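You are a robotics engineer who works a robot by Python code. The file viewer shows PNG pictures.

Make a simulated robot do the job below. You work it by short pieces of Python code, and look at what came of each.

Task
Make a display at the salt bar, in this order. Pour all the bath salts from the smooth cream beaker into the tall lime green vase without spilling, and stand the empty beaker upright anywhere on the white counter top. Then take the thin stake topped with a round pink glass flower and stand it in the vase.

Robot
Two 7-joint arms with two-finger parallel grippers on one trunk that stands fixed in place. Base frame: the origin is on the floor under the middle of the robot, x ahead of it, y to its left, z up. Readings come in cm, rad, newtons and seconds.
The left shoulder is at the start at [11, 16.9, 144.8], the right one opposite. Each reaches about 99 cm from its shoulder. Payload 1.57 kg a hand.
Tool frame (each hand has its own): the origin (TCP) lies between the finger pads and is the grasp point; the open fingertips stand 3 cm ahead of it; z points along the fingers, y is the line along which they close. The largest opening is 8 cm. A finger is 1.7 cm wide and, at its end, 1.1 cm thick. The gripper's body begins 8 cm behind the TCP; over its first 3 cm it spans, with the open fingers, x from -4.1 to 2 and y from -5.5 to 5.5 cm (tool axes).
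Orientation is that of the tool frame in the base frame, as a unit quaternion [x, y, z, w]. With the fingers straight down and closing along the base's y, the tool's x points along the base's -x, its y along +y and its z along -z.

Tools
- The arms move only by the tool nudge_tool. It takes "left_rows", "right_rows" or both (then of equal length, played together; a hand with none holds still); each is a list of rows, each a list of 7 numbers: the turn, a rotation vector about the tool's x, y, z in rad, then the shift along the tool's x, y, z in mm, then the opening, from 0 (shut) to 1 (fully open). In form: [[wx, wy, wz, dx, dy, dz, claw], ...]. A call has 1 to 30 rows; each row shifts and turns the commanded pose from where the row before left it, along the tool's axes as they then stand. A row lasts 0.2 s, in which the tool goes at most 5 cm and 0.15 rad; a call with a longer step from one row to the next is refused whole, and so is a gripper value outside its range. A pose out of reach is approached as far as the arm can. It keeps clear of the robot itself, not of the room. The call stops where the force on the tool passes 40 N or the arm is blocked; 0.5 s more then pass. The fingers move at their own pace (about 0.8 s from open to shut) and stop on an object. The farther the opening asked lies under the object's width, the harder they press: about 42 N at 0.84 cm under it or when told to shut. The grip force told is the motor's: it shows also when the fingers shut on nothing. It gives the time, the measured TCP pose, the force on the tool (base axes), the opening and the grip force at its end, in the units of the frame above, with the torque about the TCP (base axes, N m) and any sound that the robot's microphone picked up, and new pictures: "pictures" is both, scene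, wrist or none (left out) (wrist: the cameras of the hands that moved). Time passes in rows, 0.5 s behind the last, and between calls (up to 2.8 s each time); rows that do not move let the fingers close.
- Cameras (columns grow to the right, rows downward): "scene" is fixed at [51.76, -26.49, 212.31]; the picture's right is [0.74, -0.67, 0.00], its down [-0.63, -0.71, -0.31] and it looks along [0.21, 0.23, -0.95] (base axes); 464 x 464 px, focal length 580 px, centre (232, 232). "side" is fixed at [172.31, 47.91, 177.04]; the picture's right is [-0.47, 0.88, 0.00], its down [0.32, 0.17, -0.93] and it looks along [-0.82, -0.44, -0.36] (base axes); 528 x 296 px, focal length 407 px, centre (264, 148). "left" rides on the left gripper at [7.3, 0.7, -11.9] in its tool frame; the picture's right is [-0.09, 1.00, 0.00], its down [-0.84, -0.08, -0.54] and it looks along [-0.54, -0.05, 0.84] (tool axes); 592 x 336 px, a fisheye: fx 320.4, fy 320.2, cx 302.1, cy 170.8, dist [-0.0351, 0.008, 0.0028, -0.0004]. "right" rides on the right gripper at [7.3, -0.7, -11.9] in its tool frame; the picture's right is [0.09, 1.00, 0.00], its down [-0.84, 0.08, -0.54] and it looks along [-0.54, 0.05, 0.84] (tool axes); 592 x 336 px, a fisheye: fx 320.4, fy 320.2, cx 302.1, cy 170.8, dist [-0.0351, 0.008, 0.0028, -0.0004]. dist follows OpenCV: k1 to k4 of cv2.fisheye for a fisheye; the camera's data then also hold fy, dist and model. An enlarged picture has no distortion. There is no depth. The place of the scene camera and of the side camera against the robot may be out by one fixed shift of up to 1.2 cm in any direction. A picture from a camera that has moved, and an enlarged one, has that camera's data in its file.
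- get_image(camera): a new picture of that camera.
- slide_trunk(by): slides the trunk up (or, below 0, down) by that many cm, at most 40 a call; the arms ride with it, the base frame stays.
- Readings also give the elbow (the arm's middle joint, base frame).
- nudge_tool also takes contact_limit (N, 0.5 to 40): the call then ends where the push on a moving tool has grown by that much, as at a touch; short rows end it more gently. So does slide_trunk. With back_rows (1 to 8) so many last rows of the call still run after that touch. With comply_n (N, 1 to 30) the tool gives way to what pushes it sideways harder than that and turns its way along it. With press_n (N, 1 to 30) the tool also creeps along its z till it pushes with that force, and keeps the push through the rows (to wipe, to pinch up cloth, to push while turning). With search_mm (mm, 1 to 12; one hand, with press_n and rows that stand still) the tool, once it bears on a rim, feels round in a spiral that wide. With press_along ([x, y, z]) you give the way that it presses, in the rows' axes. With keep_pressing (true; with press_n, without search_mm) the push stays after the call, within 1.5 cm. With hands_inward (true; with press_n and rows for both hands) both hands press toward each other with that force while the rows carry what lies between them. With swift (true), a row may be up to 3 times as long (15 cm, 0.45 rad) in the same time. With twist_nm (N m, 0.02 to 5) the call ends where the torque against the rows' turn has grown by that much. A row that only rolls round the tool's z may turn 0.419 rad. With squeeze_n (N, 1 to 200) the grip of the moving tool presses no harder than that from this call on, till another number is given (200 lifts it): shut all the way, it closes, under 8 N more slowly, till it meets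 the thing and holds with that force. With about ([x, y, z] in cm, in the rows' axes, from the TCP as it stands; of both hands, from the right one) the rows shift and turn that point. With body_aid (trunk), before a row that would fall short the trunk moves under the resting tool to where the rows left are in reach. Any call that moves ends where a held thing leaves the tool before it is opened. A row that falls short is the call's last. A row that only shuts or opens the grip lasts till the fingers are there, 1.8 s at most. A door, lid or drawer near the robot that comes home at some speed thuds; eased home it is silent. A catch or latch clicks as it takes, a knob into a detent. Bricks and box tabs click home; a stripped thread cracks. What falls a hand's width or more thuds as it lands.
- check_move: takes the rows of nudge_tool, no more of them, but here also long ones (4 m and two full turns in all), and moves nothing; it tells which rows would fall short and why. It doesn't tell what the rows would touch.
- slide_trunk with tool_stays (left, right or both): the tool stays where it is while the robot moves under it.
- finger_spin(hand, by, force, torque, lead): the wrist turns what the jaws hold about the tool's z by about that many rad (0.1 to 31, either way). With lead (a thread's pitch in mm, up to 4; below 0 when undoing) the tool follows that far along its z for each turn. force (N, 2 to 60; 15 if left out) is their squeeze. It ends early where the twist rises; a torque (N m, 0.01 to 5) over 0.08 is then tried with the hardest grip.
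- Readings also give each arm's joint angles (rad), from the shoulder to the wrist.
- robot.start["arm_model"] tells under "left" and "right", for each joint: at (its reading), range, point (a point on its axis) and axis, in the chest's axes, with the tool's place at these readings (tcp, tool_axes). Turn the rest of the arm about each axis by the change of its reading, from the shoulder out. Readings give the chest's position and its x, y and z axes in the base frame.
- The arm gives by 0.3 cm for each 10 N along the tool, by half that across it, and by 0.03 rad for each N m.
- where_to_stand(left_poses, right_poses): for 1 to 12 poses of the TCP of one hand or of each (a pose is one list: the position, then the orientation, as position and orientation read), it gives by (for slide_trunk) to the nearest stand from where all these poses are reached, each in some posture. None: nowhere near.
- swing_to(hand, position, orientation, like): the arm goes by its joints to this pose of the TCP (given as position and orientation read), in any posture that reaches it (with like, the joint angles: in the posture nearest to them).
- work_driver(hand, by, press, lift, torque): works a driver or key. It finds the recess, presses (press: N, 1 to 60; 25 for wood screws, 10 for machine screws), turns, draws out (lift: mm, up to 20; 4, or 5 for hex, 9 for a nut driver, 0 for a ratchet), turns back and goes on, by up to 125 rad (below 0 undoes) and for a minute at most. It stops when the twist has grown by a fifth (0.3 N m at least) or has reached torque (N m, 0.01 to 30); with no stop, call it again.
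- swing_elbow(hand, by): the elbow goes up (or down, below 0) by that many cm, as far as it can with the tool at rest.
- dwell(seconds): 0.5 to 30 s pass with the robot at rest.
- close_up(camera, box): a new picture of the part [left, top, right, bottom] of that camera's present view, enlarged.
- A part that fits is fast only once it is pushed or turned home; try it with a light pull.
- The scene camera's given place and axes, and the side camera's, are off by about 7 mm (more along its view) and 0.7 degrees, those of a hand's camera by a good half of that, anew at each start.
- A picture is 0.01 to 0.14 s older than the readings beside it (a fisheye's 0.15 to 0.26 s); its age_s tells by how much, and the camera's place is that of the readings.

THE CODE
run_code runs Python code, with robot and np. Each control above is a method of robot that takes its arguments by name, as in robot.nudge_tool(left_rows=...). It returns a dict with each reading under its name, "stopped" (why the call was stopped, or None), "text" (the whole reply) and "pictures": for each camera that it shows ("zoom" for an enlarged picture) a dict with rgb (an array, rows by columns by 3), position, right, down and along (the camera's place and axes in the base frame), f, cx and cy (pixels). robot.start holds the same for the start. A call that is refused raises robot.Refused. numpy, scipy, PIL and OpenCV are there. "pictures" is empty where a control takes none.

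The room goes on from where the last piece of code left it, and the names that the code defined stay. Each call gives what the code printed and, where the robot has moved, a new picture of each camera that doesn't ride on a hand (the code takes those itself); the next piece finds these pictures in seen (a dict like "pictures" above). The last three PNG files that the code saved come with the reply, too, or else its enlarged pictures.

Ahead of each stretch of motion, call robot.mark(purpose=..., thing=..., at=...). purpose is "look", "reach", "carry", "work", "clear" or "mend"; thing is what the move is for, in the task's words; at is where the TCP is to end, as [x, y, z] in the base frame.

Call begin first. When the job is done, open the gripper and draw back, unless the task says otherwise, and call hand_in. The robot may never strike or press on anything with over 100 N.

Request:
begin()

```text
The code runs in /workdir/runs/start0.
time: 0.0
left_position: [65.48, 16.88, 118.48]
left_orientation: [-0.001, 1.0, 0.0, 0.0]
left_contact_force: [-0.1, -0.3, 0.2]
left_moment: [-0.02, 0.0, 0.0]
left_opening: 8.01
left_grip_force: 0.0
left_joint angles: [0.838, 0.639, -0.52, 0.087, 0.34, -0.691, 0.344]
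left_elbow: [47.09, 23.15, 140.56]
right_position: [65.48, -16.93, 118.76]
right_orientation: [0.001, 1.0, 0.0, 0.001]
right_contact_force: [0.3, 0.3, 0.6]
right_moment: [0.01, -0.02, -0.02]
right_opening: 7.97
right_grip_force: 0.1
right_joint angles: [0.838, 0.641, -0.518, 0.087, 0.346, -0.691, 0.344]
right_elbow: [47.25, -23.24, 140.66]
trunk travel left (down, up): [-76.2, 12.8]
chest position: [0.41, 0.12, 136.13]
chest axes: [[1.0, 0.0, -0.0034], [0.0, 1.0, 0.0], [0.0034, 0.0, 1.0]]
at 0 s; pictures: scene, side
```

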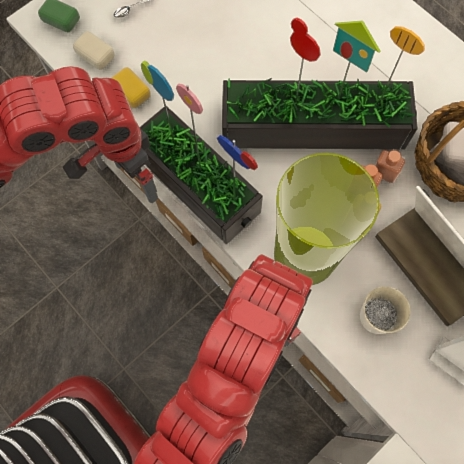

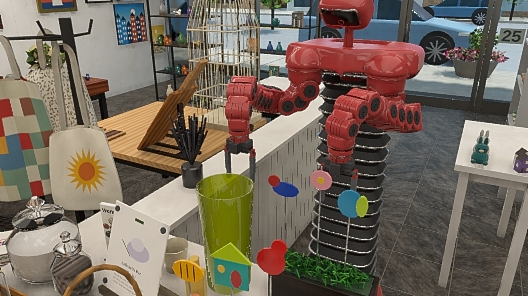

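```python
from PIL import Image
import pprint
print(robot.start.keys())
pprint.pprint(robot.start['arm_model'])
def save(p,n,s=1):
    im=Image.fromarray(p['rgb']); 
    if s!=1: im=im.resize((int(im.width*s),int(im.height*s)),Image.LANCZOS)
    im.save(n)
S0=robot.start['pictures']
for k,v in S0.items(): print(k,{a:b for a,b in v.items() if a!='rgb'})
save(S0['scene'],'a.png',2.4);save(S0['side'],'b.png',2.6)
```

```text
dict_keys(['stopped', 'text', 'time', 'left_position', 'left_orientation', 'left_contact_force', 'left_moment', 'left_opening', 'left_grip_force', 'left_joint angles', 'left_elbow', 'right_position', 'right_orientation', 'right_contact_force', 'right_moment', 'right_opening', 'right_grip_force', 'right_joint angles', 'right_elbow', 'trunk travel left (down, up)', 'chest position', 'chest axes', 'pictures', 'arm_model'])
{'left': {'at': [0.83846, 0.63879, -0.51993, 0.08779, 0.33999, -0.6915, 0.344],
          'axis': [[-0.0034, 0.0, 1.0],
                   [2.2307, -2.006, 0.0076],
                   [-0.4595, -0.5039, 1.8801],
                   [-0.6597, -3.7674, -1.171],
                   [-0.8216, 0.2954, -0.4876],
                   [-1.0124, -2.824, -0.0051],
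                   [-0.0057, 0.0002, 1.0]],
          'point': [[10.51, 16.94, 8.59],
                    [16.54, 23.59, -6.17],
                    [25.42, 29.2, -2.5],
                    [46.52, 23.39, 4.3],
                    [51.26, 21.69, 7.11],
                    [64.55, 16.93, 4.31],
                    [64.58, 16.93, -1.69]],
          'range': [[-2.46091, 2.46091],
                    [-0.41888, 0.64577],
                    [-0.62832, 0.62832],
                    [-0.29671, 0.64577],
                    [-2.86234, 2.86234],
                    [-0.68068, 0.68068],
                    [-3.00197, 3.00197]],
          'slides': [False, False, False, False, False, False, False],
          'tcp': [64.67, 16.92, -17.19],
          'tool_axes': [[-1.0, 0.0002, -0.0057],
                        [0.0002, 1.0, -0.0002],
                        [0.0057, -0.0002, -1.0]]},
 'right': {'at': [0.83758,
                  0.64071,
                  -0.51854,
                  0.08709,
                  0.34558,
                  -0.6915,
                  0.34453],
           'axis': [[0.0034, 0.0, -1.0],
                    [-2.2291, -2.0078, -0.0076],
                    [0.4671, -0.5116, -1.8762],
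                    [0.6482, -3.7642, 1.1877],
                    [0.8213, 0.2954, 0.488],
                    [1.0133, -2.8237, 0.0041],
                    [0.0061, 0.0007, -1.0]],
           'point': [[10.51, -16.94, 8.59],
                     [16.56, -23.59, -6.15],
                     [25.42, -29.19, -2.41],
                     [46.52, -23.39, 4.44],
                     [51.24, -21.69, 7.25],
                     [64.54, -16.93, 4.46],
                     [64.58, -16.92, -1.54]],
           'range': [[-2.46091, 2.46091],
                     [-0.41888, 0.64577],
                     [-0.62832, 0.62832],
                     [-0.29671, 0.64577],
                     [-2.86234, 2.86234],
                     [-0.68068, 0.68068],
                     [-3.00197, 3.00197]],
           'slides': [False, False, False, False, False, False, False],
           'tcp': [64.67, -16.91, -17.04],
           'tool_axes': [[-1.0, 0.0, -0.0061],
                         [0.0, 1.0, 0.0007],
                         [0.0061, 0.0007, -1.0]]}}
scene {'position': array([ 51.76, -26.49, 212.31]), 'right': array([ 0.7446, -0.6675,  0.    ]), 'down': array([-0.6348, -0.7082, -0.3091]), 'along': array([ 0.2063,  0.2301, -0.951 ]), 'f': 580.3, 'cx': 232.0, 'cy': 232.0, 'age_s': 0.09}
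right {'position': array([ 58.03, -17.78, 130.74]), 'right': array([-0.0919,  0.9958,  0.0012]), 'down': array([0.8377, 0.0767, 0.5407]), 'along': array([ 0.5383,  0.0506, -0.8412]), 'f': 320.4, 'cx': 302.1, 'cy': 170.8, 'fy': 320.2, 'dist': array([-0.0351,  0.008 ,  0.0028, -0.0004]), 'model': 'fisheye', 'age_s': 0.204}
left {'position': array([ 57.99,  17.66, 130.58]), 'right': array([0.0929, 0.9956, 0.0017]), 'down': array([ 0.8373, -0.079 ,  0.541 ]), 'along': array([ 0.5389, -0.0489, -0.8409]), 'f': 320.4, 'cx': 302.1, 'cy': 170.8, 'fy': 320.2, 'dist': array([-0.0351,  0.008 ,  0.0028, -0.0004]), 'model': 'fisheye', 'age_s': 0.201}
side {'position': array([172.31,  47.91, 177.04]), 'right': array([-0.4681,  0.8837,  0.    ]), 'down': array([ 0.3223,  0.1708, -0.9311]), 'along': array([-0.8228, -0.4359, -0.3648]), 'f': 406.6, 'cx': 264.0, 'cy': 148.0, 'age_s': 0.084}
at 0 s; pictures: a.png, b.png
```

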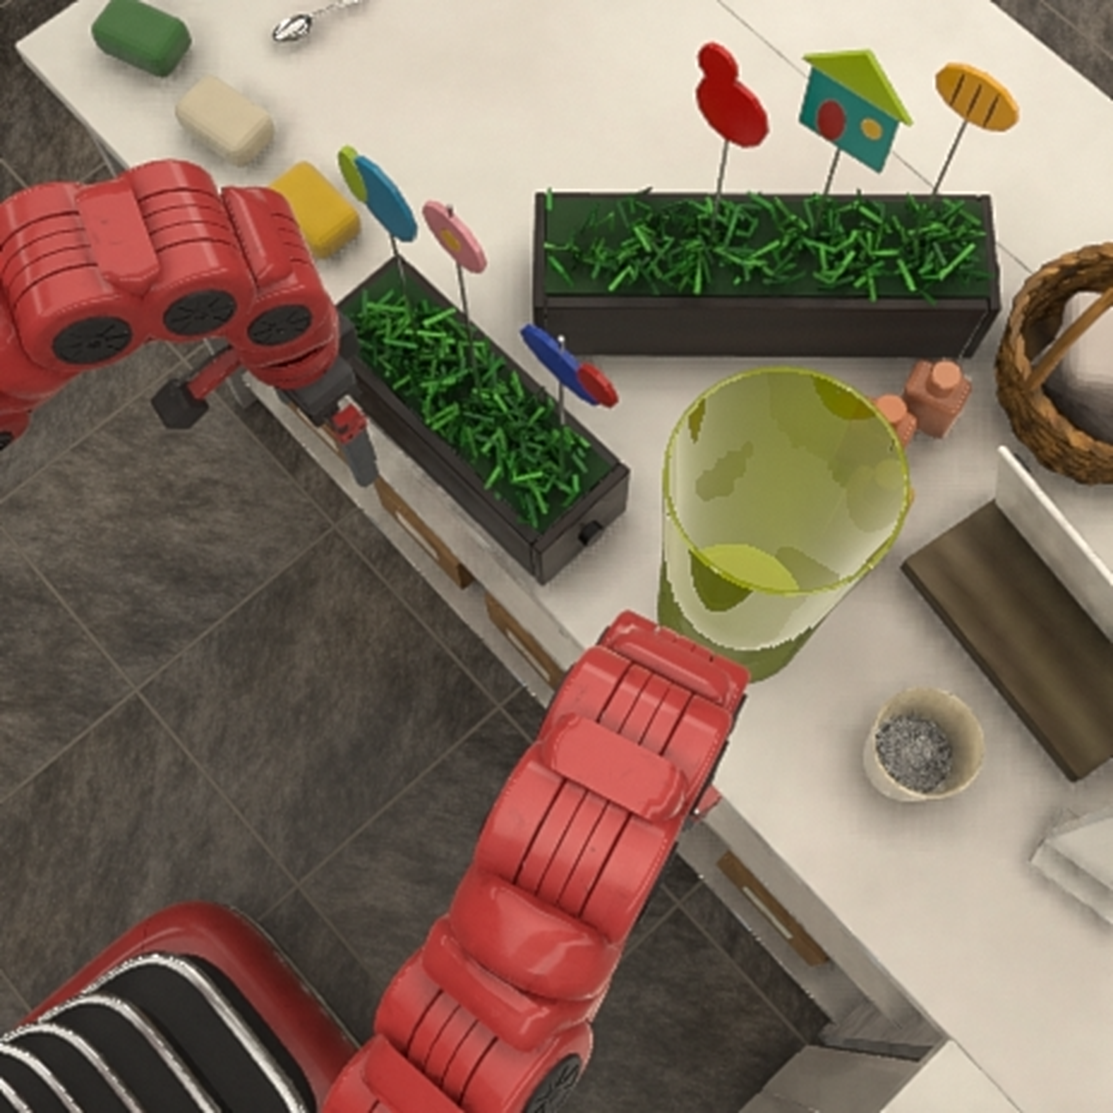

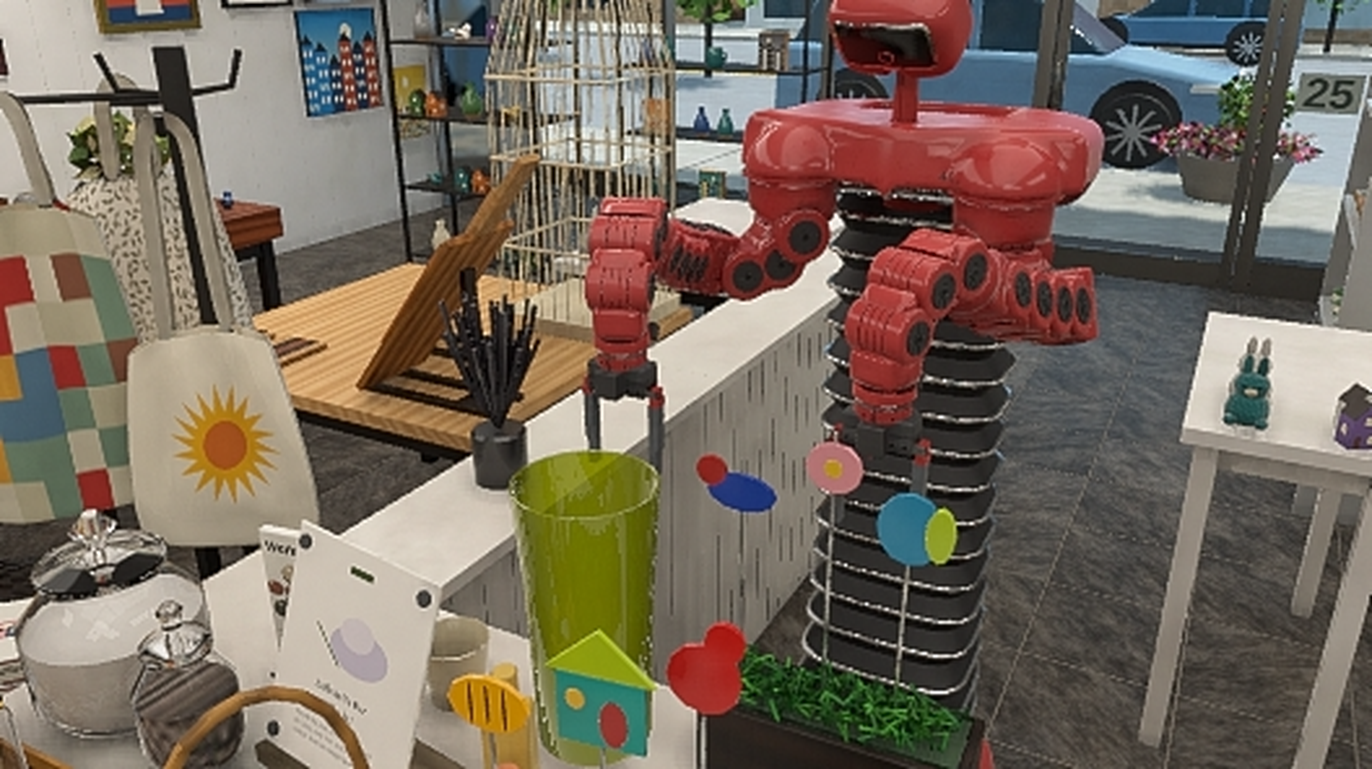

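```python
L0=robot.get_image(camera='left')['pictures']['left'];R0=robot.get_image(camera='right')['pictures']['right']
print({a:b for a,b in L0.items() if a!='rgb'})
save(L0,'l.png',2);save(R0,'r.png',2)
```

```text
{'position': array([ 57.99,  17.66, 130.58]), 'right': array([0.0929, 0.9956, 0.0017]), 'down': array([ 0.8373, -0.079 ,  0.541 ]), 'along': array([ 0.5389, -0.0489, -0.8409]), 'f': 320.4, 'cx': 302.1, 'cy': 170.8, 'fy': 320.2, 'dist': array([-0.0351,  0.008 ,  0.0028, -0.0004]), 'model': 'fisheye', 'age_s': 0.201}
at 0 s; pictures: l.png, r.png
```

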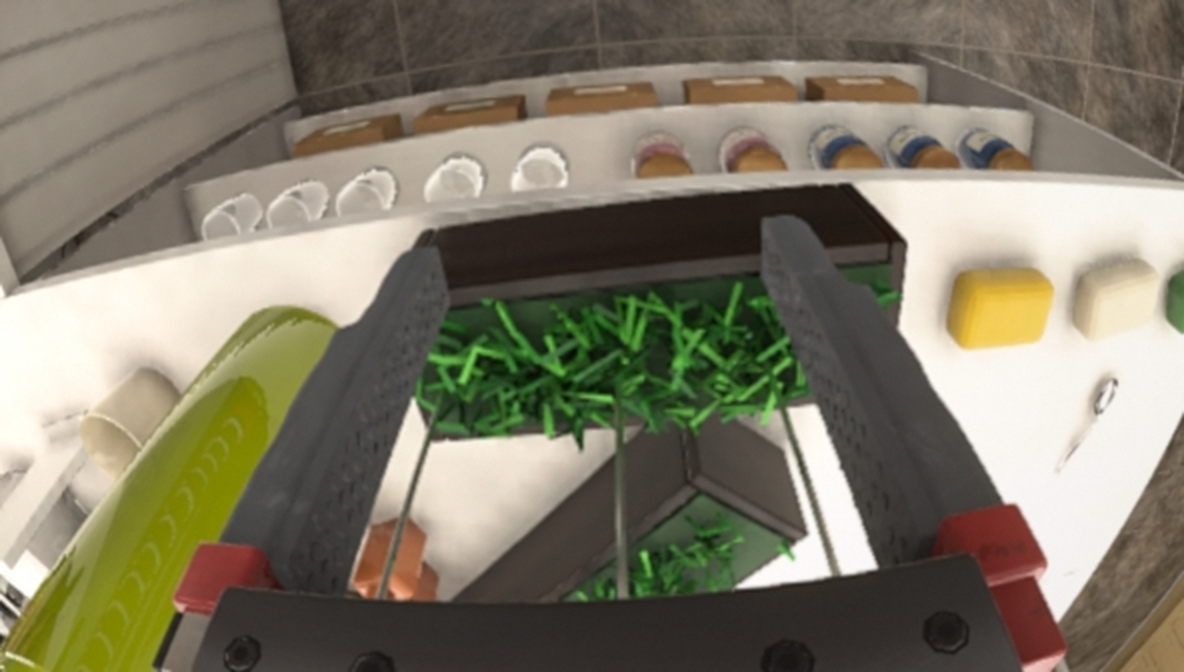

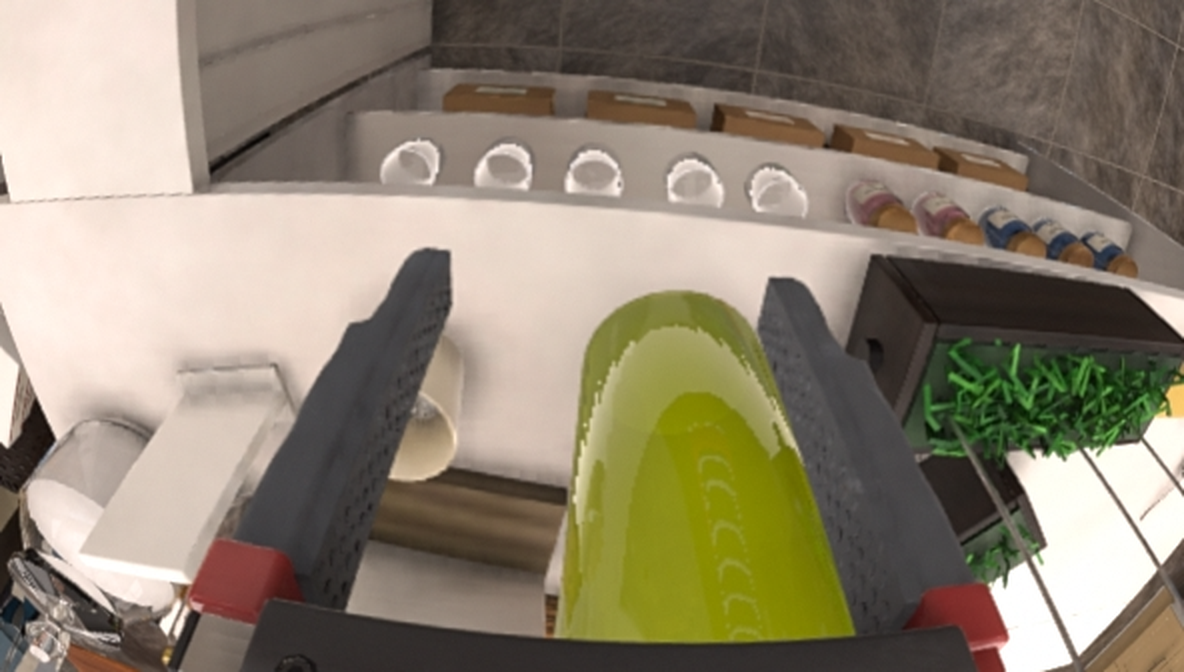

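```python
def zoom(cam,box,n=None):
    z=robot.close_up(camera=cam,box=box)['pictures']['zoom']
    if n: save(z,n)
    print(cam,box,z['rgb'].shape,{a:b for a,b in z.items() if a!='rgb'})
    return z
Z1=zoom('scene',[345,270,425,350],'a.png')
Z2=zoom('scene',[250,135,410,295],'b.png')
Z3=zoom('scene',[130,50,270,190],'c.png')
```

```text
scene [345, 270, 425, 350] (464, 464, 3) {'position': array([ 51.76, -26.49, 212.31]), 'right': array([ 0.7446, -0.6675,  0.    ]), 'down': array([-0.6348, -0.7082, -0.3091]), 'along': array([ 0.2063,  0.2301, -0.951 ]), 'f': 3366.0, 'cx': -655.4, 'cy': -220.4, 'age_s': 0.09}
scene [250, 135, 410, 295] (464, 464, 3) {'position': array([ 51.76, -26.49, 212.31]), 'right': array([ 0.7446, -0.6675,  0.    ]), 'down': array([-0.6348, -0.7082, -0.3091]), 'along': array([ 0.2063,  0.2301, -0.951 ]), 'f': 1683.0, 'cx': -52.2, 'cy': 281.3, 'age_s': 0.09}
scene [130, 50, 270, 190] (464, 464, 3) {'position': array([ 51.76, -26.49, 212.31]), 'right': array([ 0.7446, -0.6675,  0.    ]), 'down': array([-0.6348, -0.7082, -0.3091]), 'along': array([ 0.2063,  0.2301, -0.951 ]), 'f': 1923.4, 'cx': 338.1, 'cy': 603.2, 'age_s': 0.09}
at 0 s; pictures: a.png, b.png, c.png
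```

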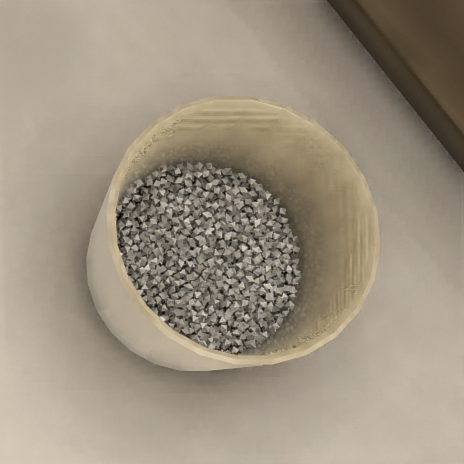

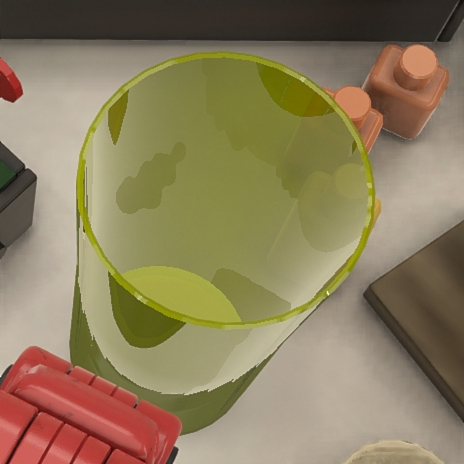

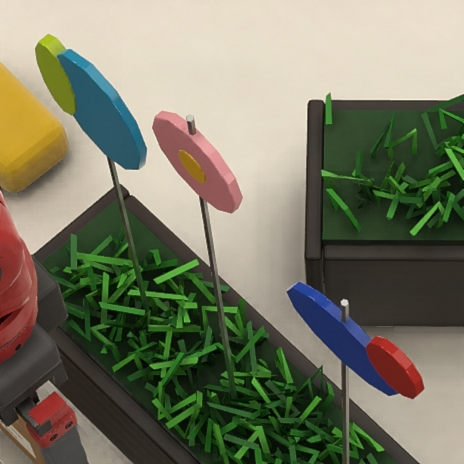

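```python
Z4=zoom('side',[145,220,215,290],'a.png')
Z5=zoom('side',[160,160,296,296],'b.png')
Z6=zoom('side',[255,155,395,295],'c.png')
```

```text
side [145, 220, 215, 290] (296, 528, 3) {'position': array([172.31,  47.91, 177.04]), 'right': array([-0.4681,  0.8837,  0.    ]), 'down': array([ 0.3223,  0.1708, -0.9311]), 'along': array([-0.8228, -0.4359, -0.3648]), 'f': 1719.4, 'cx': 619.2, 'cy': -304.5, 'age_s': 0.084}
side [160, 160, 296, 296] (296, 528, 3) {'position': array([172.31,  47.91, 177.04]), 'right': array([-0.4681,  0.8837,  0.    ]), 'down': array([ 0.3223,  0.1708, -0.9311]), 'along': array([-0.8228, -0.4359, -0.3648]), 'f': 885.0, 'cx': 342.4, 'cy': -26.1, 'age_s': 0.084}
side [255, 155, 395, 295] (296, 528, 3) {'position': array([172.31,  47.91, 177.04]), 'right': array([-0.4681,  0.8837,  0.    ]), 'down': array([ 0.3223,  0.1708, -0.9311]), 'along': array([-0.8228, -0.4359, -0.3648]), 'f': 859.7, 'cx': 135.0, 'cy': -14.8, 'age_s': 0.084}
at 0 s; pictures: a.png, b.png, c.png
```

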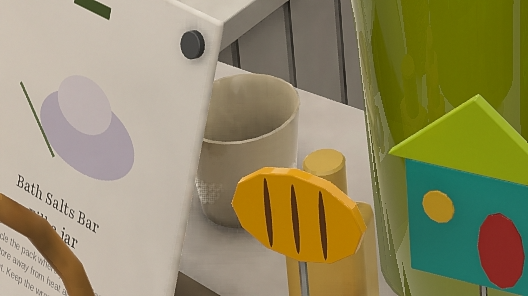

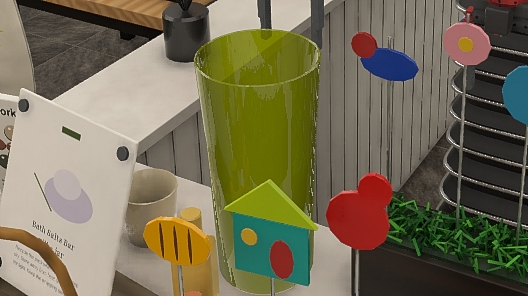

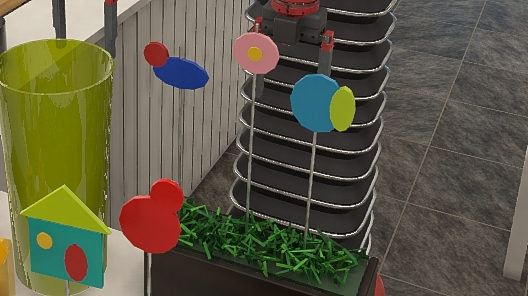

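```python
import cv2
from scipy.spatial.transform import Rotation as Rot, Slerp
from scipy.optimize import least_squares
np.set_printoptions(precision=3,suppress=True,linewidth=150)
def ray(c,u,v):
    if c.get('model')=='fisheye':
        K=np.array([[c['f'],0,c['cx']],[0,c['fy'],c['cy']],[0,0,1]])
        p=cv2.fisheye.undistortPoints(np.array([[[u,v]]],float),K,np.array(c['dist']))[0,0]
    else: p=[(u-c['cx'])/c['f'],(v-c['cy'])/c['f']]
    d=c['right']*p[0]+c['down']*p[1]+c['along']
    return np.array(c['position']),d/np.linalg.norm(d)
def proj(c,P):
    P=np.atleast_2d(P)-c['position']
    x,y,z=P@c['right'],P@c['down'],P@c['along']
    if c.get('model')=='fisheye':
        r=np.hypot(x,y);t=np.arctan2(r,z);k=c['dist']
        td=t*(1+k[0]*t**2+k[1]*t**4+k[2]*t**6+k[3]*t**8)
        return np.c_[c['cx']+c['f']*td*x/r,c['cy']+c['fy']*td*y/r]
    return np.c_[c['cx']+c['f']*x/z,c['cy']+c['f']*y/z]
def tri(*obs):
    A=np.zeros((3,3));b=np.zeros(3);rs=[ray(*o) for o in obs]
    for o,d in rs:
        M=np.eye(3)-np.outer(d,d);A+=M;b+=M@o
    P=np.linalg.solve(A,b)
    return P,[float(np.linalg.norm(np.cross(P-o,d)).round(2)) for o,d in rs]
def onz(c,u,v,z):
    o,d=ray(c,u,v);return o+d*(z-o[2])/d[2]
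print('pink top',tri((Z3,191,118),(Z6,256,31)))
print('pink centre',tri((Z3,197,162),(Z6,256,53)))
print('blue top',tri((Z3,345,301),(Z5,390,38)))
print('vase rim c',tri((Z2,226,190),(Z5,257,59)))
print('beaker rim c',tri((Z1,243,231),(Z4,244,108)))
print('left finger', proj(S0['scene'],[[65.48,16.88-4.5,115.48],[65.48,16.88+4.5,115.48]])*2.4, proj(S0['side'],[[65.48,16.88-4.5,115.48],[65.48,16.88+4.5,115.48],[65.48,-16.93-4.5,115.76],[65.48,-16.93+4.5,115.76]])*2.6)
# planter top corner (near right) & counter corner
print('planter near right bottom',tri((S0['scene'],544/2.4,584/2.4),(R0,873/2,255/2)))
print('planter near right top',tri((S0['scene'],538/2.4,545/2.4),(R0,935/2,322/2)))
print('soap',tri((S0['scene'],224/2.4,114/2.4),(L0,1121/2,302/2)))
```

```text
pink top (array([ 79.816,  15.565, 132.935]), [0.25, 0.25])
pink centre (array([ 79.508,  15.409, 129.7  ]), [0.46, 0.46])
blue top (array([ 80.207,   5.403, 128.568]), [0.47, 0.47])
vase rim c (array([ 85.778, -11.175, 124.259]), [0.49, 0.49])
beaker rim c (array([ 87.617, -30.649,  99.347]), [0.9, 0.9])
left finger [[345.869 472.225]
 [271.009 390.079]] [[842.728 526.086]
 [916.72  543.961]
 [601.6   465.947]
 [660.734 480.179]]
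planter near right bottom (array([74.287,  1.838, 92.86 ]), [1.0, 1.0])
planter near right top (array([ 74.453,   2.728, 101.516]), [1.04, 1.04])
soap (array([83.215, 60.831, 92.608]), [1.27, 1.27])
at 0 s; pictures: none, as the robot has not moved
```

```python
ZR1=zoom('right',[400,100,592,240],None);save(ZR1,'a.png',2)
ZL1=zoom('left',[0,100,260,280],None);save(ZL1,'b.png',2)
ZR2=zoom('right',[150,110,330,270],None);save(ZR2,'c.png',2)
```

```text
right [400, 100, 592, 240] (592, 592, 3) {'position': array([ 58.03, -17.78, 130.74]), 'right': array([-0.092,  0.996,  0.001]), 'down': array([0.838, 0.077, 0.541]), 'along': array([ 0.538,  0.051, -0.841]), 'f': 562.2, 'cx': -178.0, 'cy': 298.1, 'age_s': 0.204}
left [0, 100, 260, 280] (592, 592, 3) {'position': array([ 57.99,  17.66, 130.58]), 'right': array([0.093, 0.996, 0.002]), 'down': array([ 0.837, -0.079,  0.541]), 'along': array([ 0.539, -0.049, -0.841]), 'f': 414.2, 'cx': 646.6, 'cy': 251.3, 'age_s': 0.201}
right [150, 110, 330, 270] (592, 592, 3) {'position': array([ 58.03, -17.78, 130.74]), 'right': array([-0.092,  0.996,  0.001]), 'down': array([0.838, 0.077, 0.541]), 'along': array([ 0.538,  0.051, -0.841]), 'f': 938.4, 'cx': 506.7, 'cy': 229.1, 'age_s': 0.204}
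at 0 s; pictures: a.png, b.png, c.png
```

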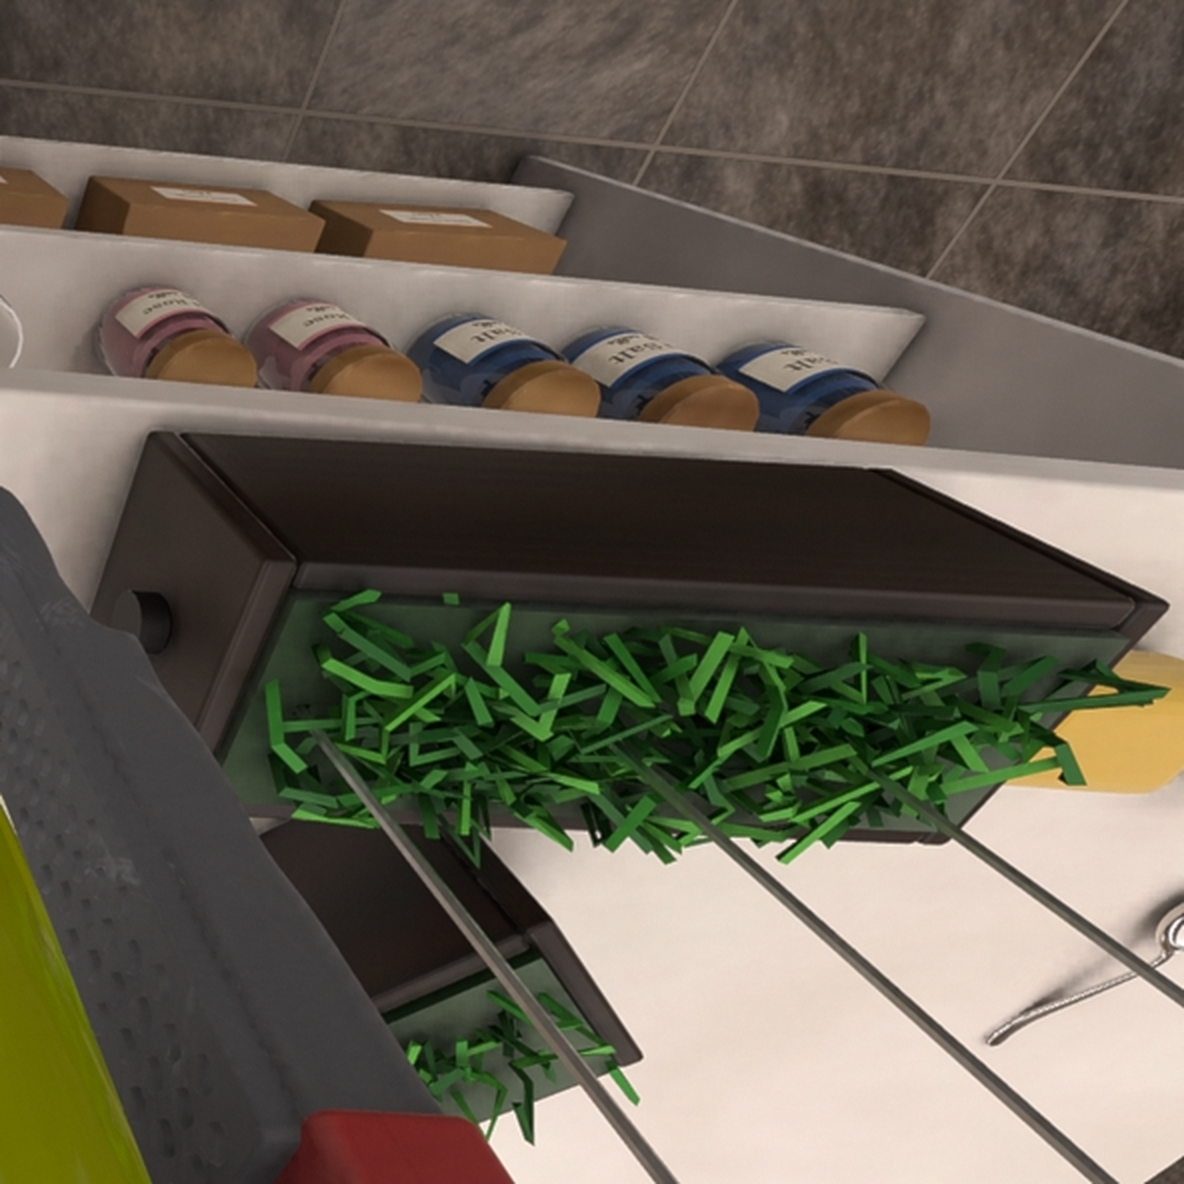

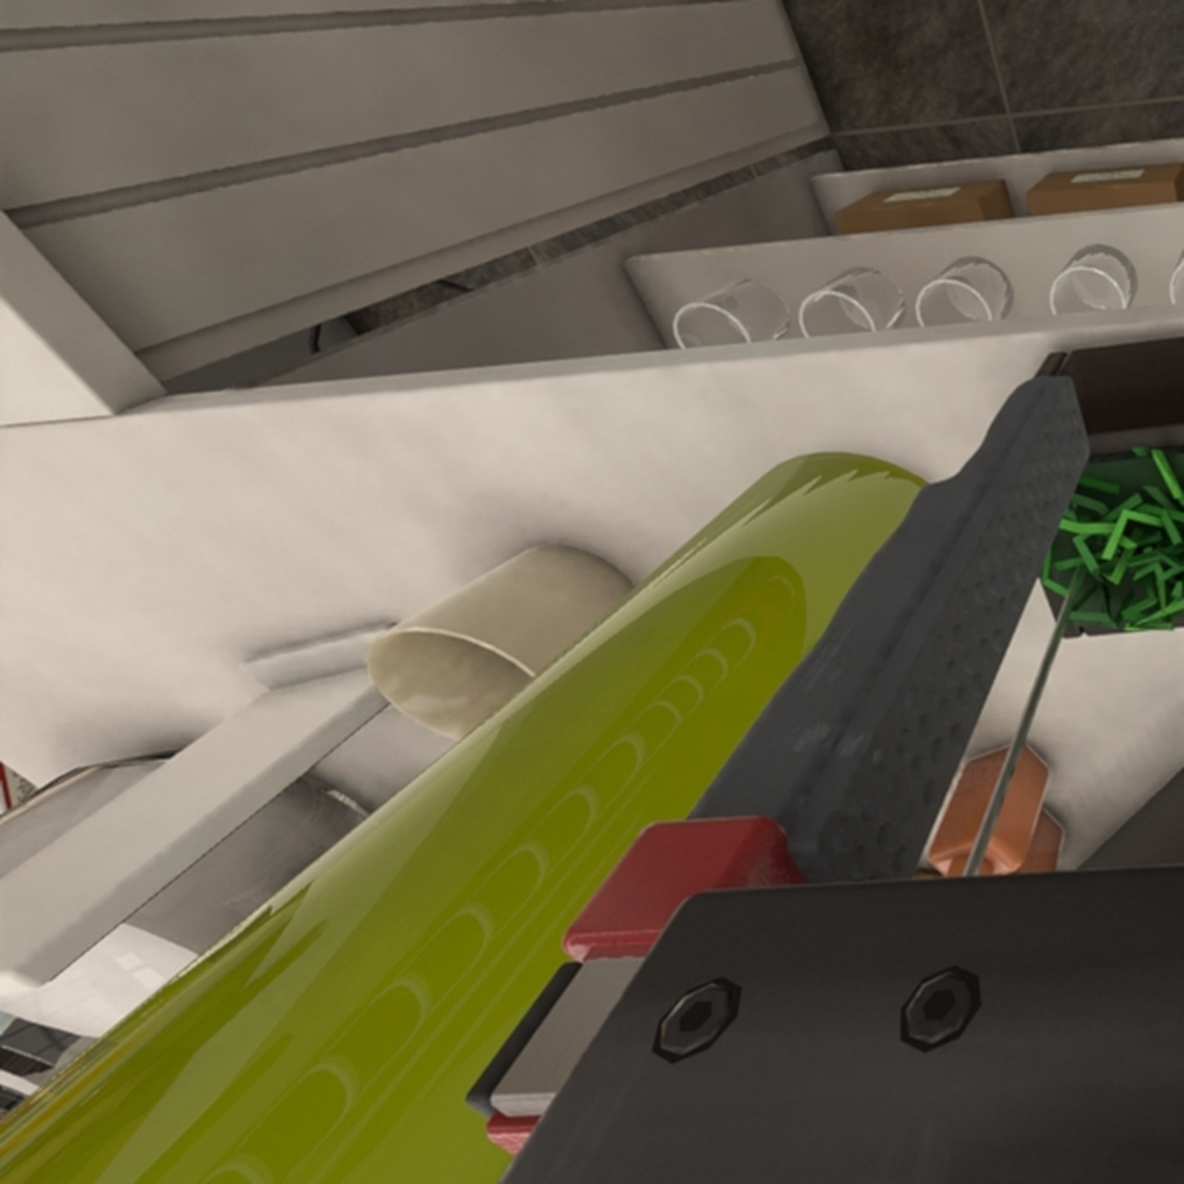

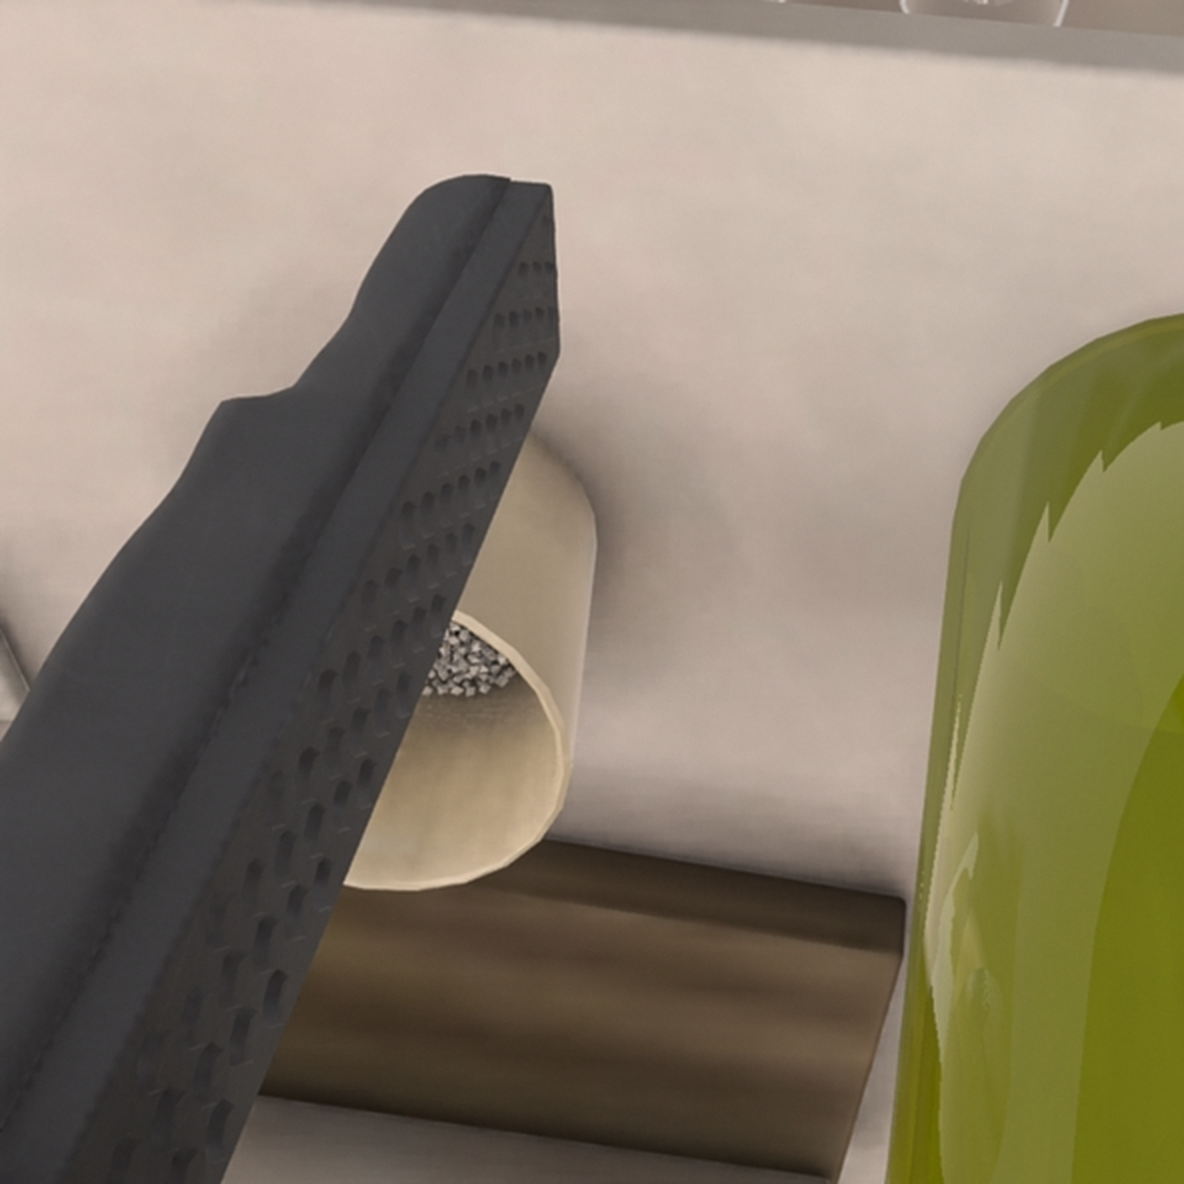

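```python
ZL2=zoom('left',[330,60,592,300],None);save(ZL2,'a.png',2)
ZR3=zoom('right',[0,60,200,310],None);save(ZR3,'b.png',2)
Z7=zoom('scene',[304,304,464,464],None);save(Z7,'c.png',2)
```

```text
left [330, 60, 592, 300] (592, 592, 3) {'position': array([ 57.99,  17.66, 130.58]), 'right': array([0.093, 0.996, 0.002]), 'down': array([ 0.837, -0.079,  0.541]), 'along': array([ 0.539, -0.049, -0.841]), 'f': 426.7, 'cx': -37.4, 'cy': 272.4, 'age_s': 0.201}
right [0, 60, 200, 310] (592, 592, 3) {'position': array([ 58.03, -17.78, 130.74]), 'right': array([-0.092,  0.996,  0.001]), 'down': array([0.838, 0.077, 0.541]), 'along': array([ 0.538,  0.051, -0.841]), 'f': 444.4, 'cx': 734.6, 'cy': 255.1, 'age_s': 0.204}
scene [304, 304, 464, 464] (464, 464, 3) {'position': array([ 51.76, -26.49, 212.31]), 'right': array([ 0.745, -0.667,  0.   ]), 'down': array([-0.635, -0.708, -0.309]), 'along': array([ 0.206,  0.23 , -0.951]), 'f': 1683.0, 'cx': -208.8, 'cy': -208.8, 'age_s': 0.09}
at 0 s; pictures: a.png, b.png, c.png
```

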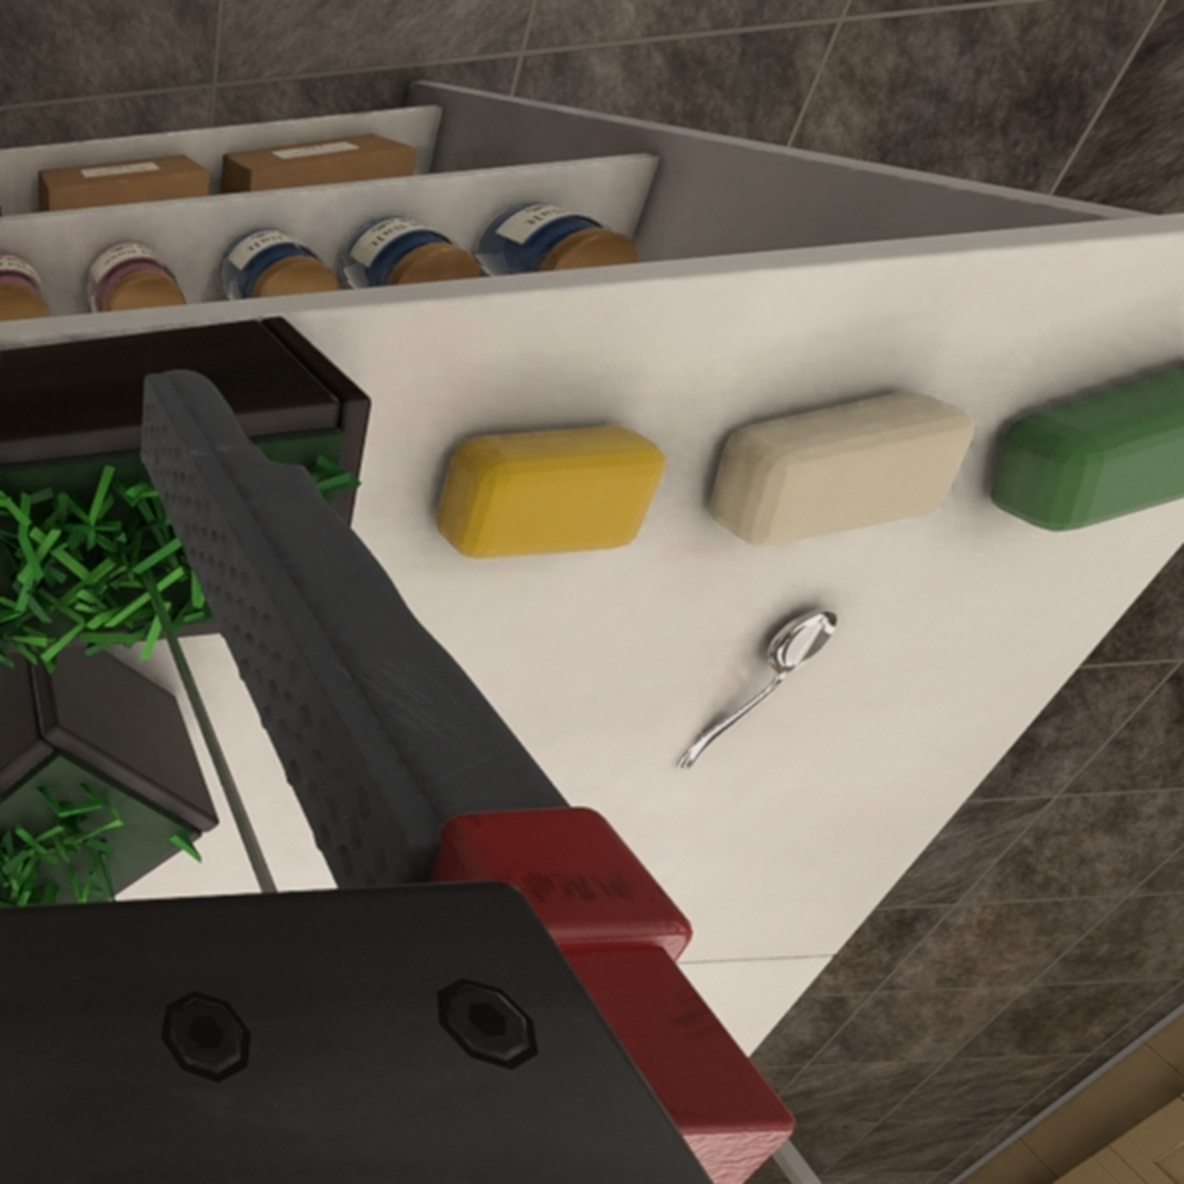

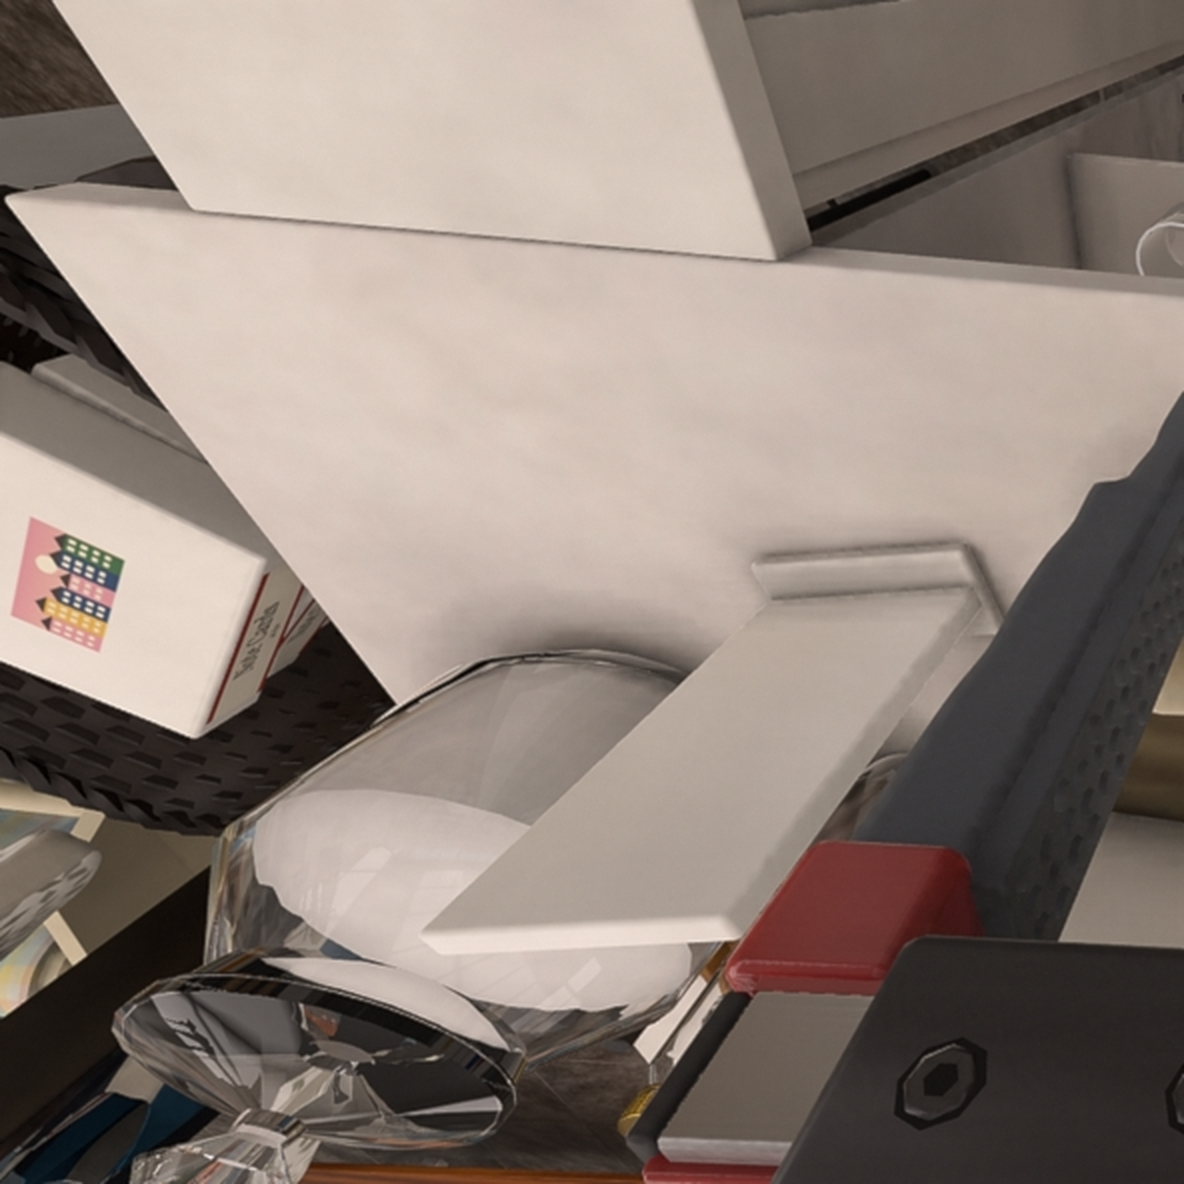

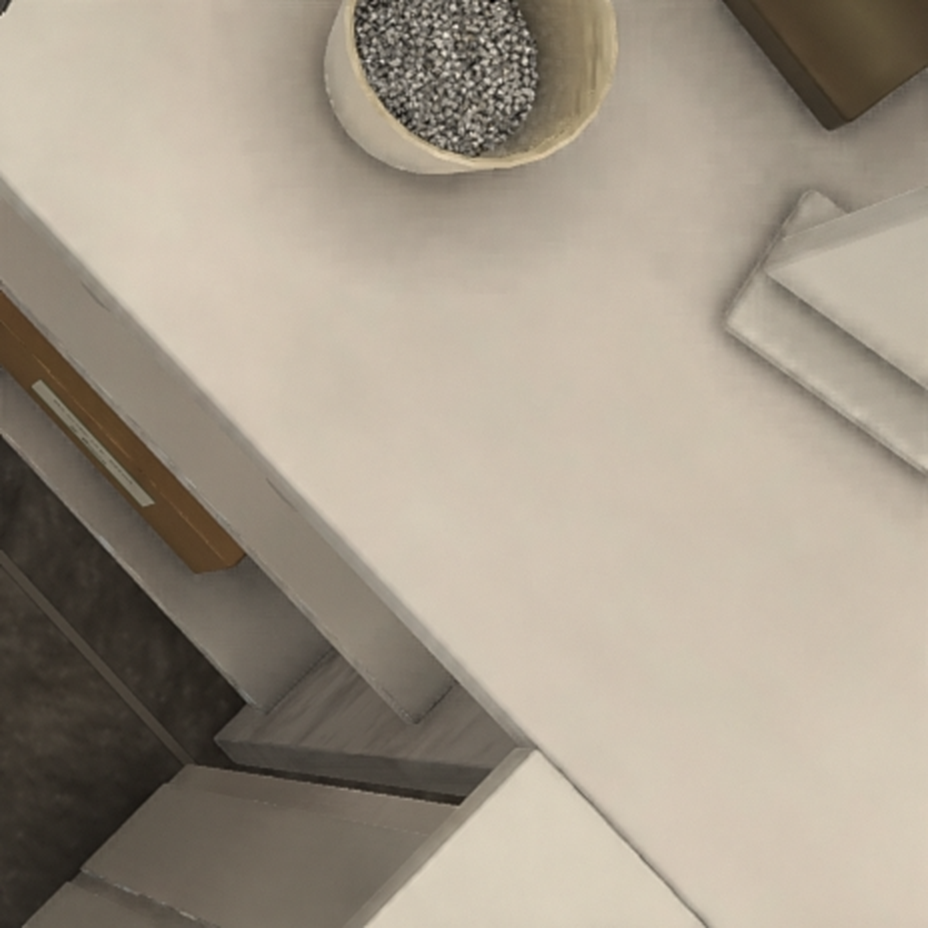

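```python
Z8=zoom('side',[210,125,380,205],None);save(Z8,'a.png',2)
Z9=zoom('scene',[110,100,270,260],None);save(Z9,'b.png',2)
Z10=zoom('scene',[0,0,170,170],None);save(Z10,'c.png',2)
```

```text
side [210, 125, 380, 205] (296, 528, 3) {'position': array([172.31,  47.91, 177.04]), 'right': array([-0.468,  0.884,  0.   ]), 'down': array([ 0.322,  0.171, -0.931]), 'along': array([-0.823, -0.436, -0.365]), 'f': 1262.9, 'cx': 167.7, 'cy': 95.2, 'age_s': 0.084}
scene [110, 100, 270, 260] (464, 464, 3) {'position': array([ 51.76, -26.49, 212.31]), 'right': array([ 0.745, -0.667,  0.   ]), 'down': array([-0.635, -0.708, -0.309]), 'along': array([ 0.206,  0.23 , -0.951]), 'f': 1683.0, 'cx': 353.8, 'cy': 382.8, 'age_s': 0.09}
scene [0, 0, 170, 170] (464, 464, 3) {'position': array([ 51.76, -26.49, 212.31]), 'right': array([ 0.745, -0.667,  0.   ]), 'down': array([-0.635, -0.708, -0.309]), 'along': array([ 0.206,  0.23 , -0.951]), 'f': 1584.0, 'cx': 633.2, 'cy': 633.2, 'age_s': 0.09}
at 0 s; pictures: a.png, b.png, c.png
```

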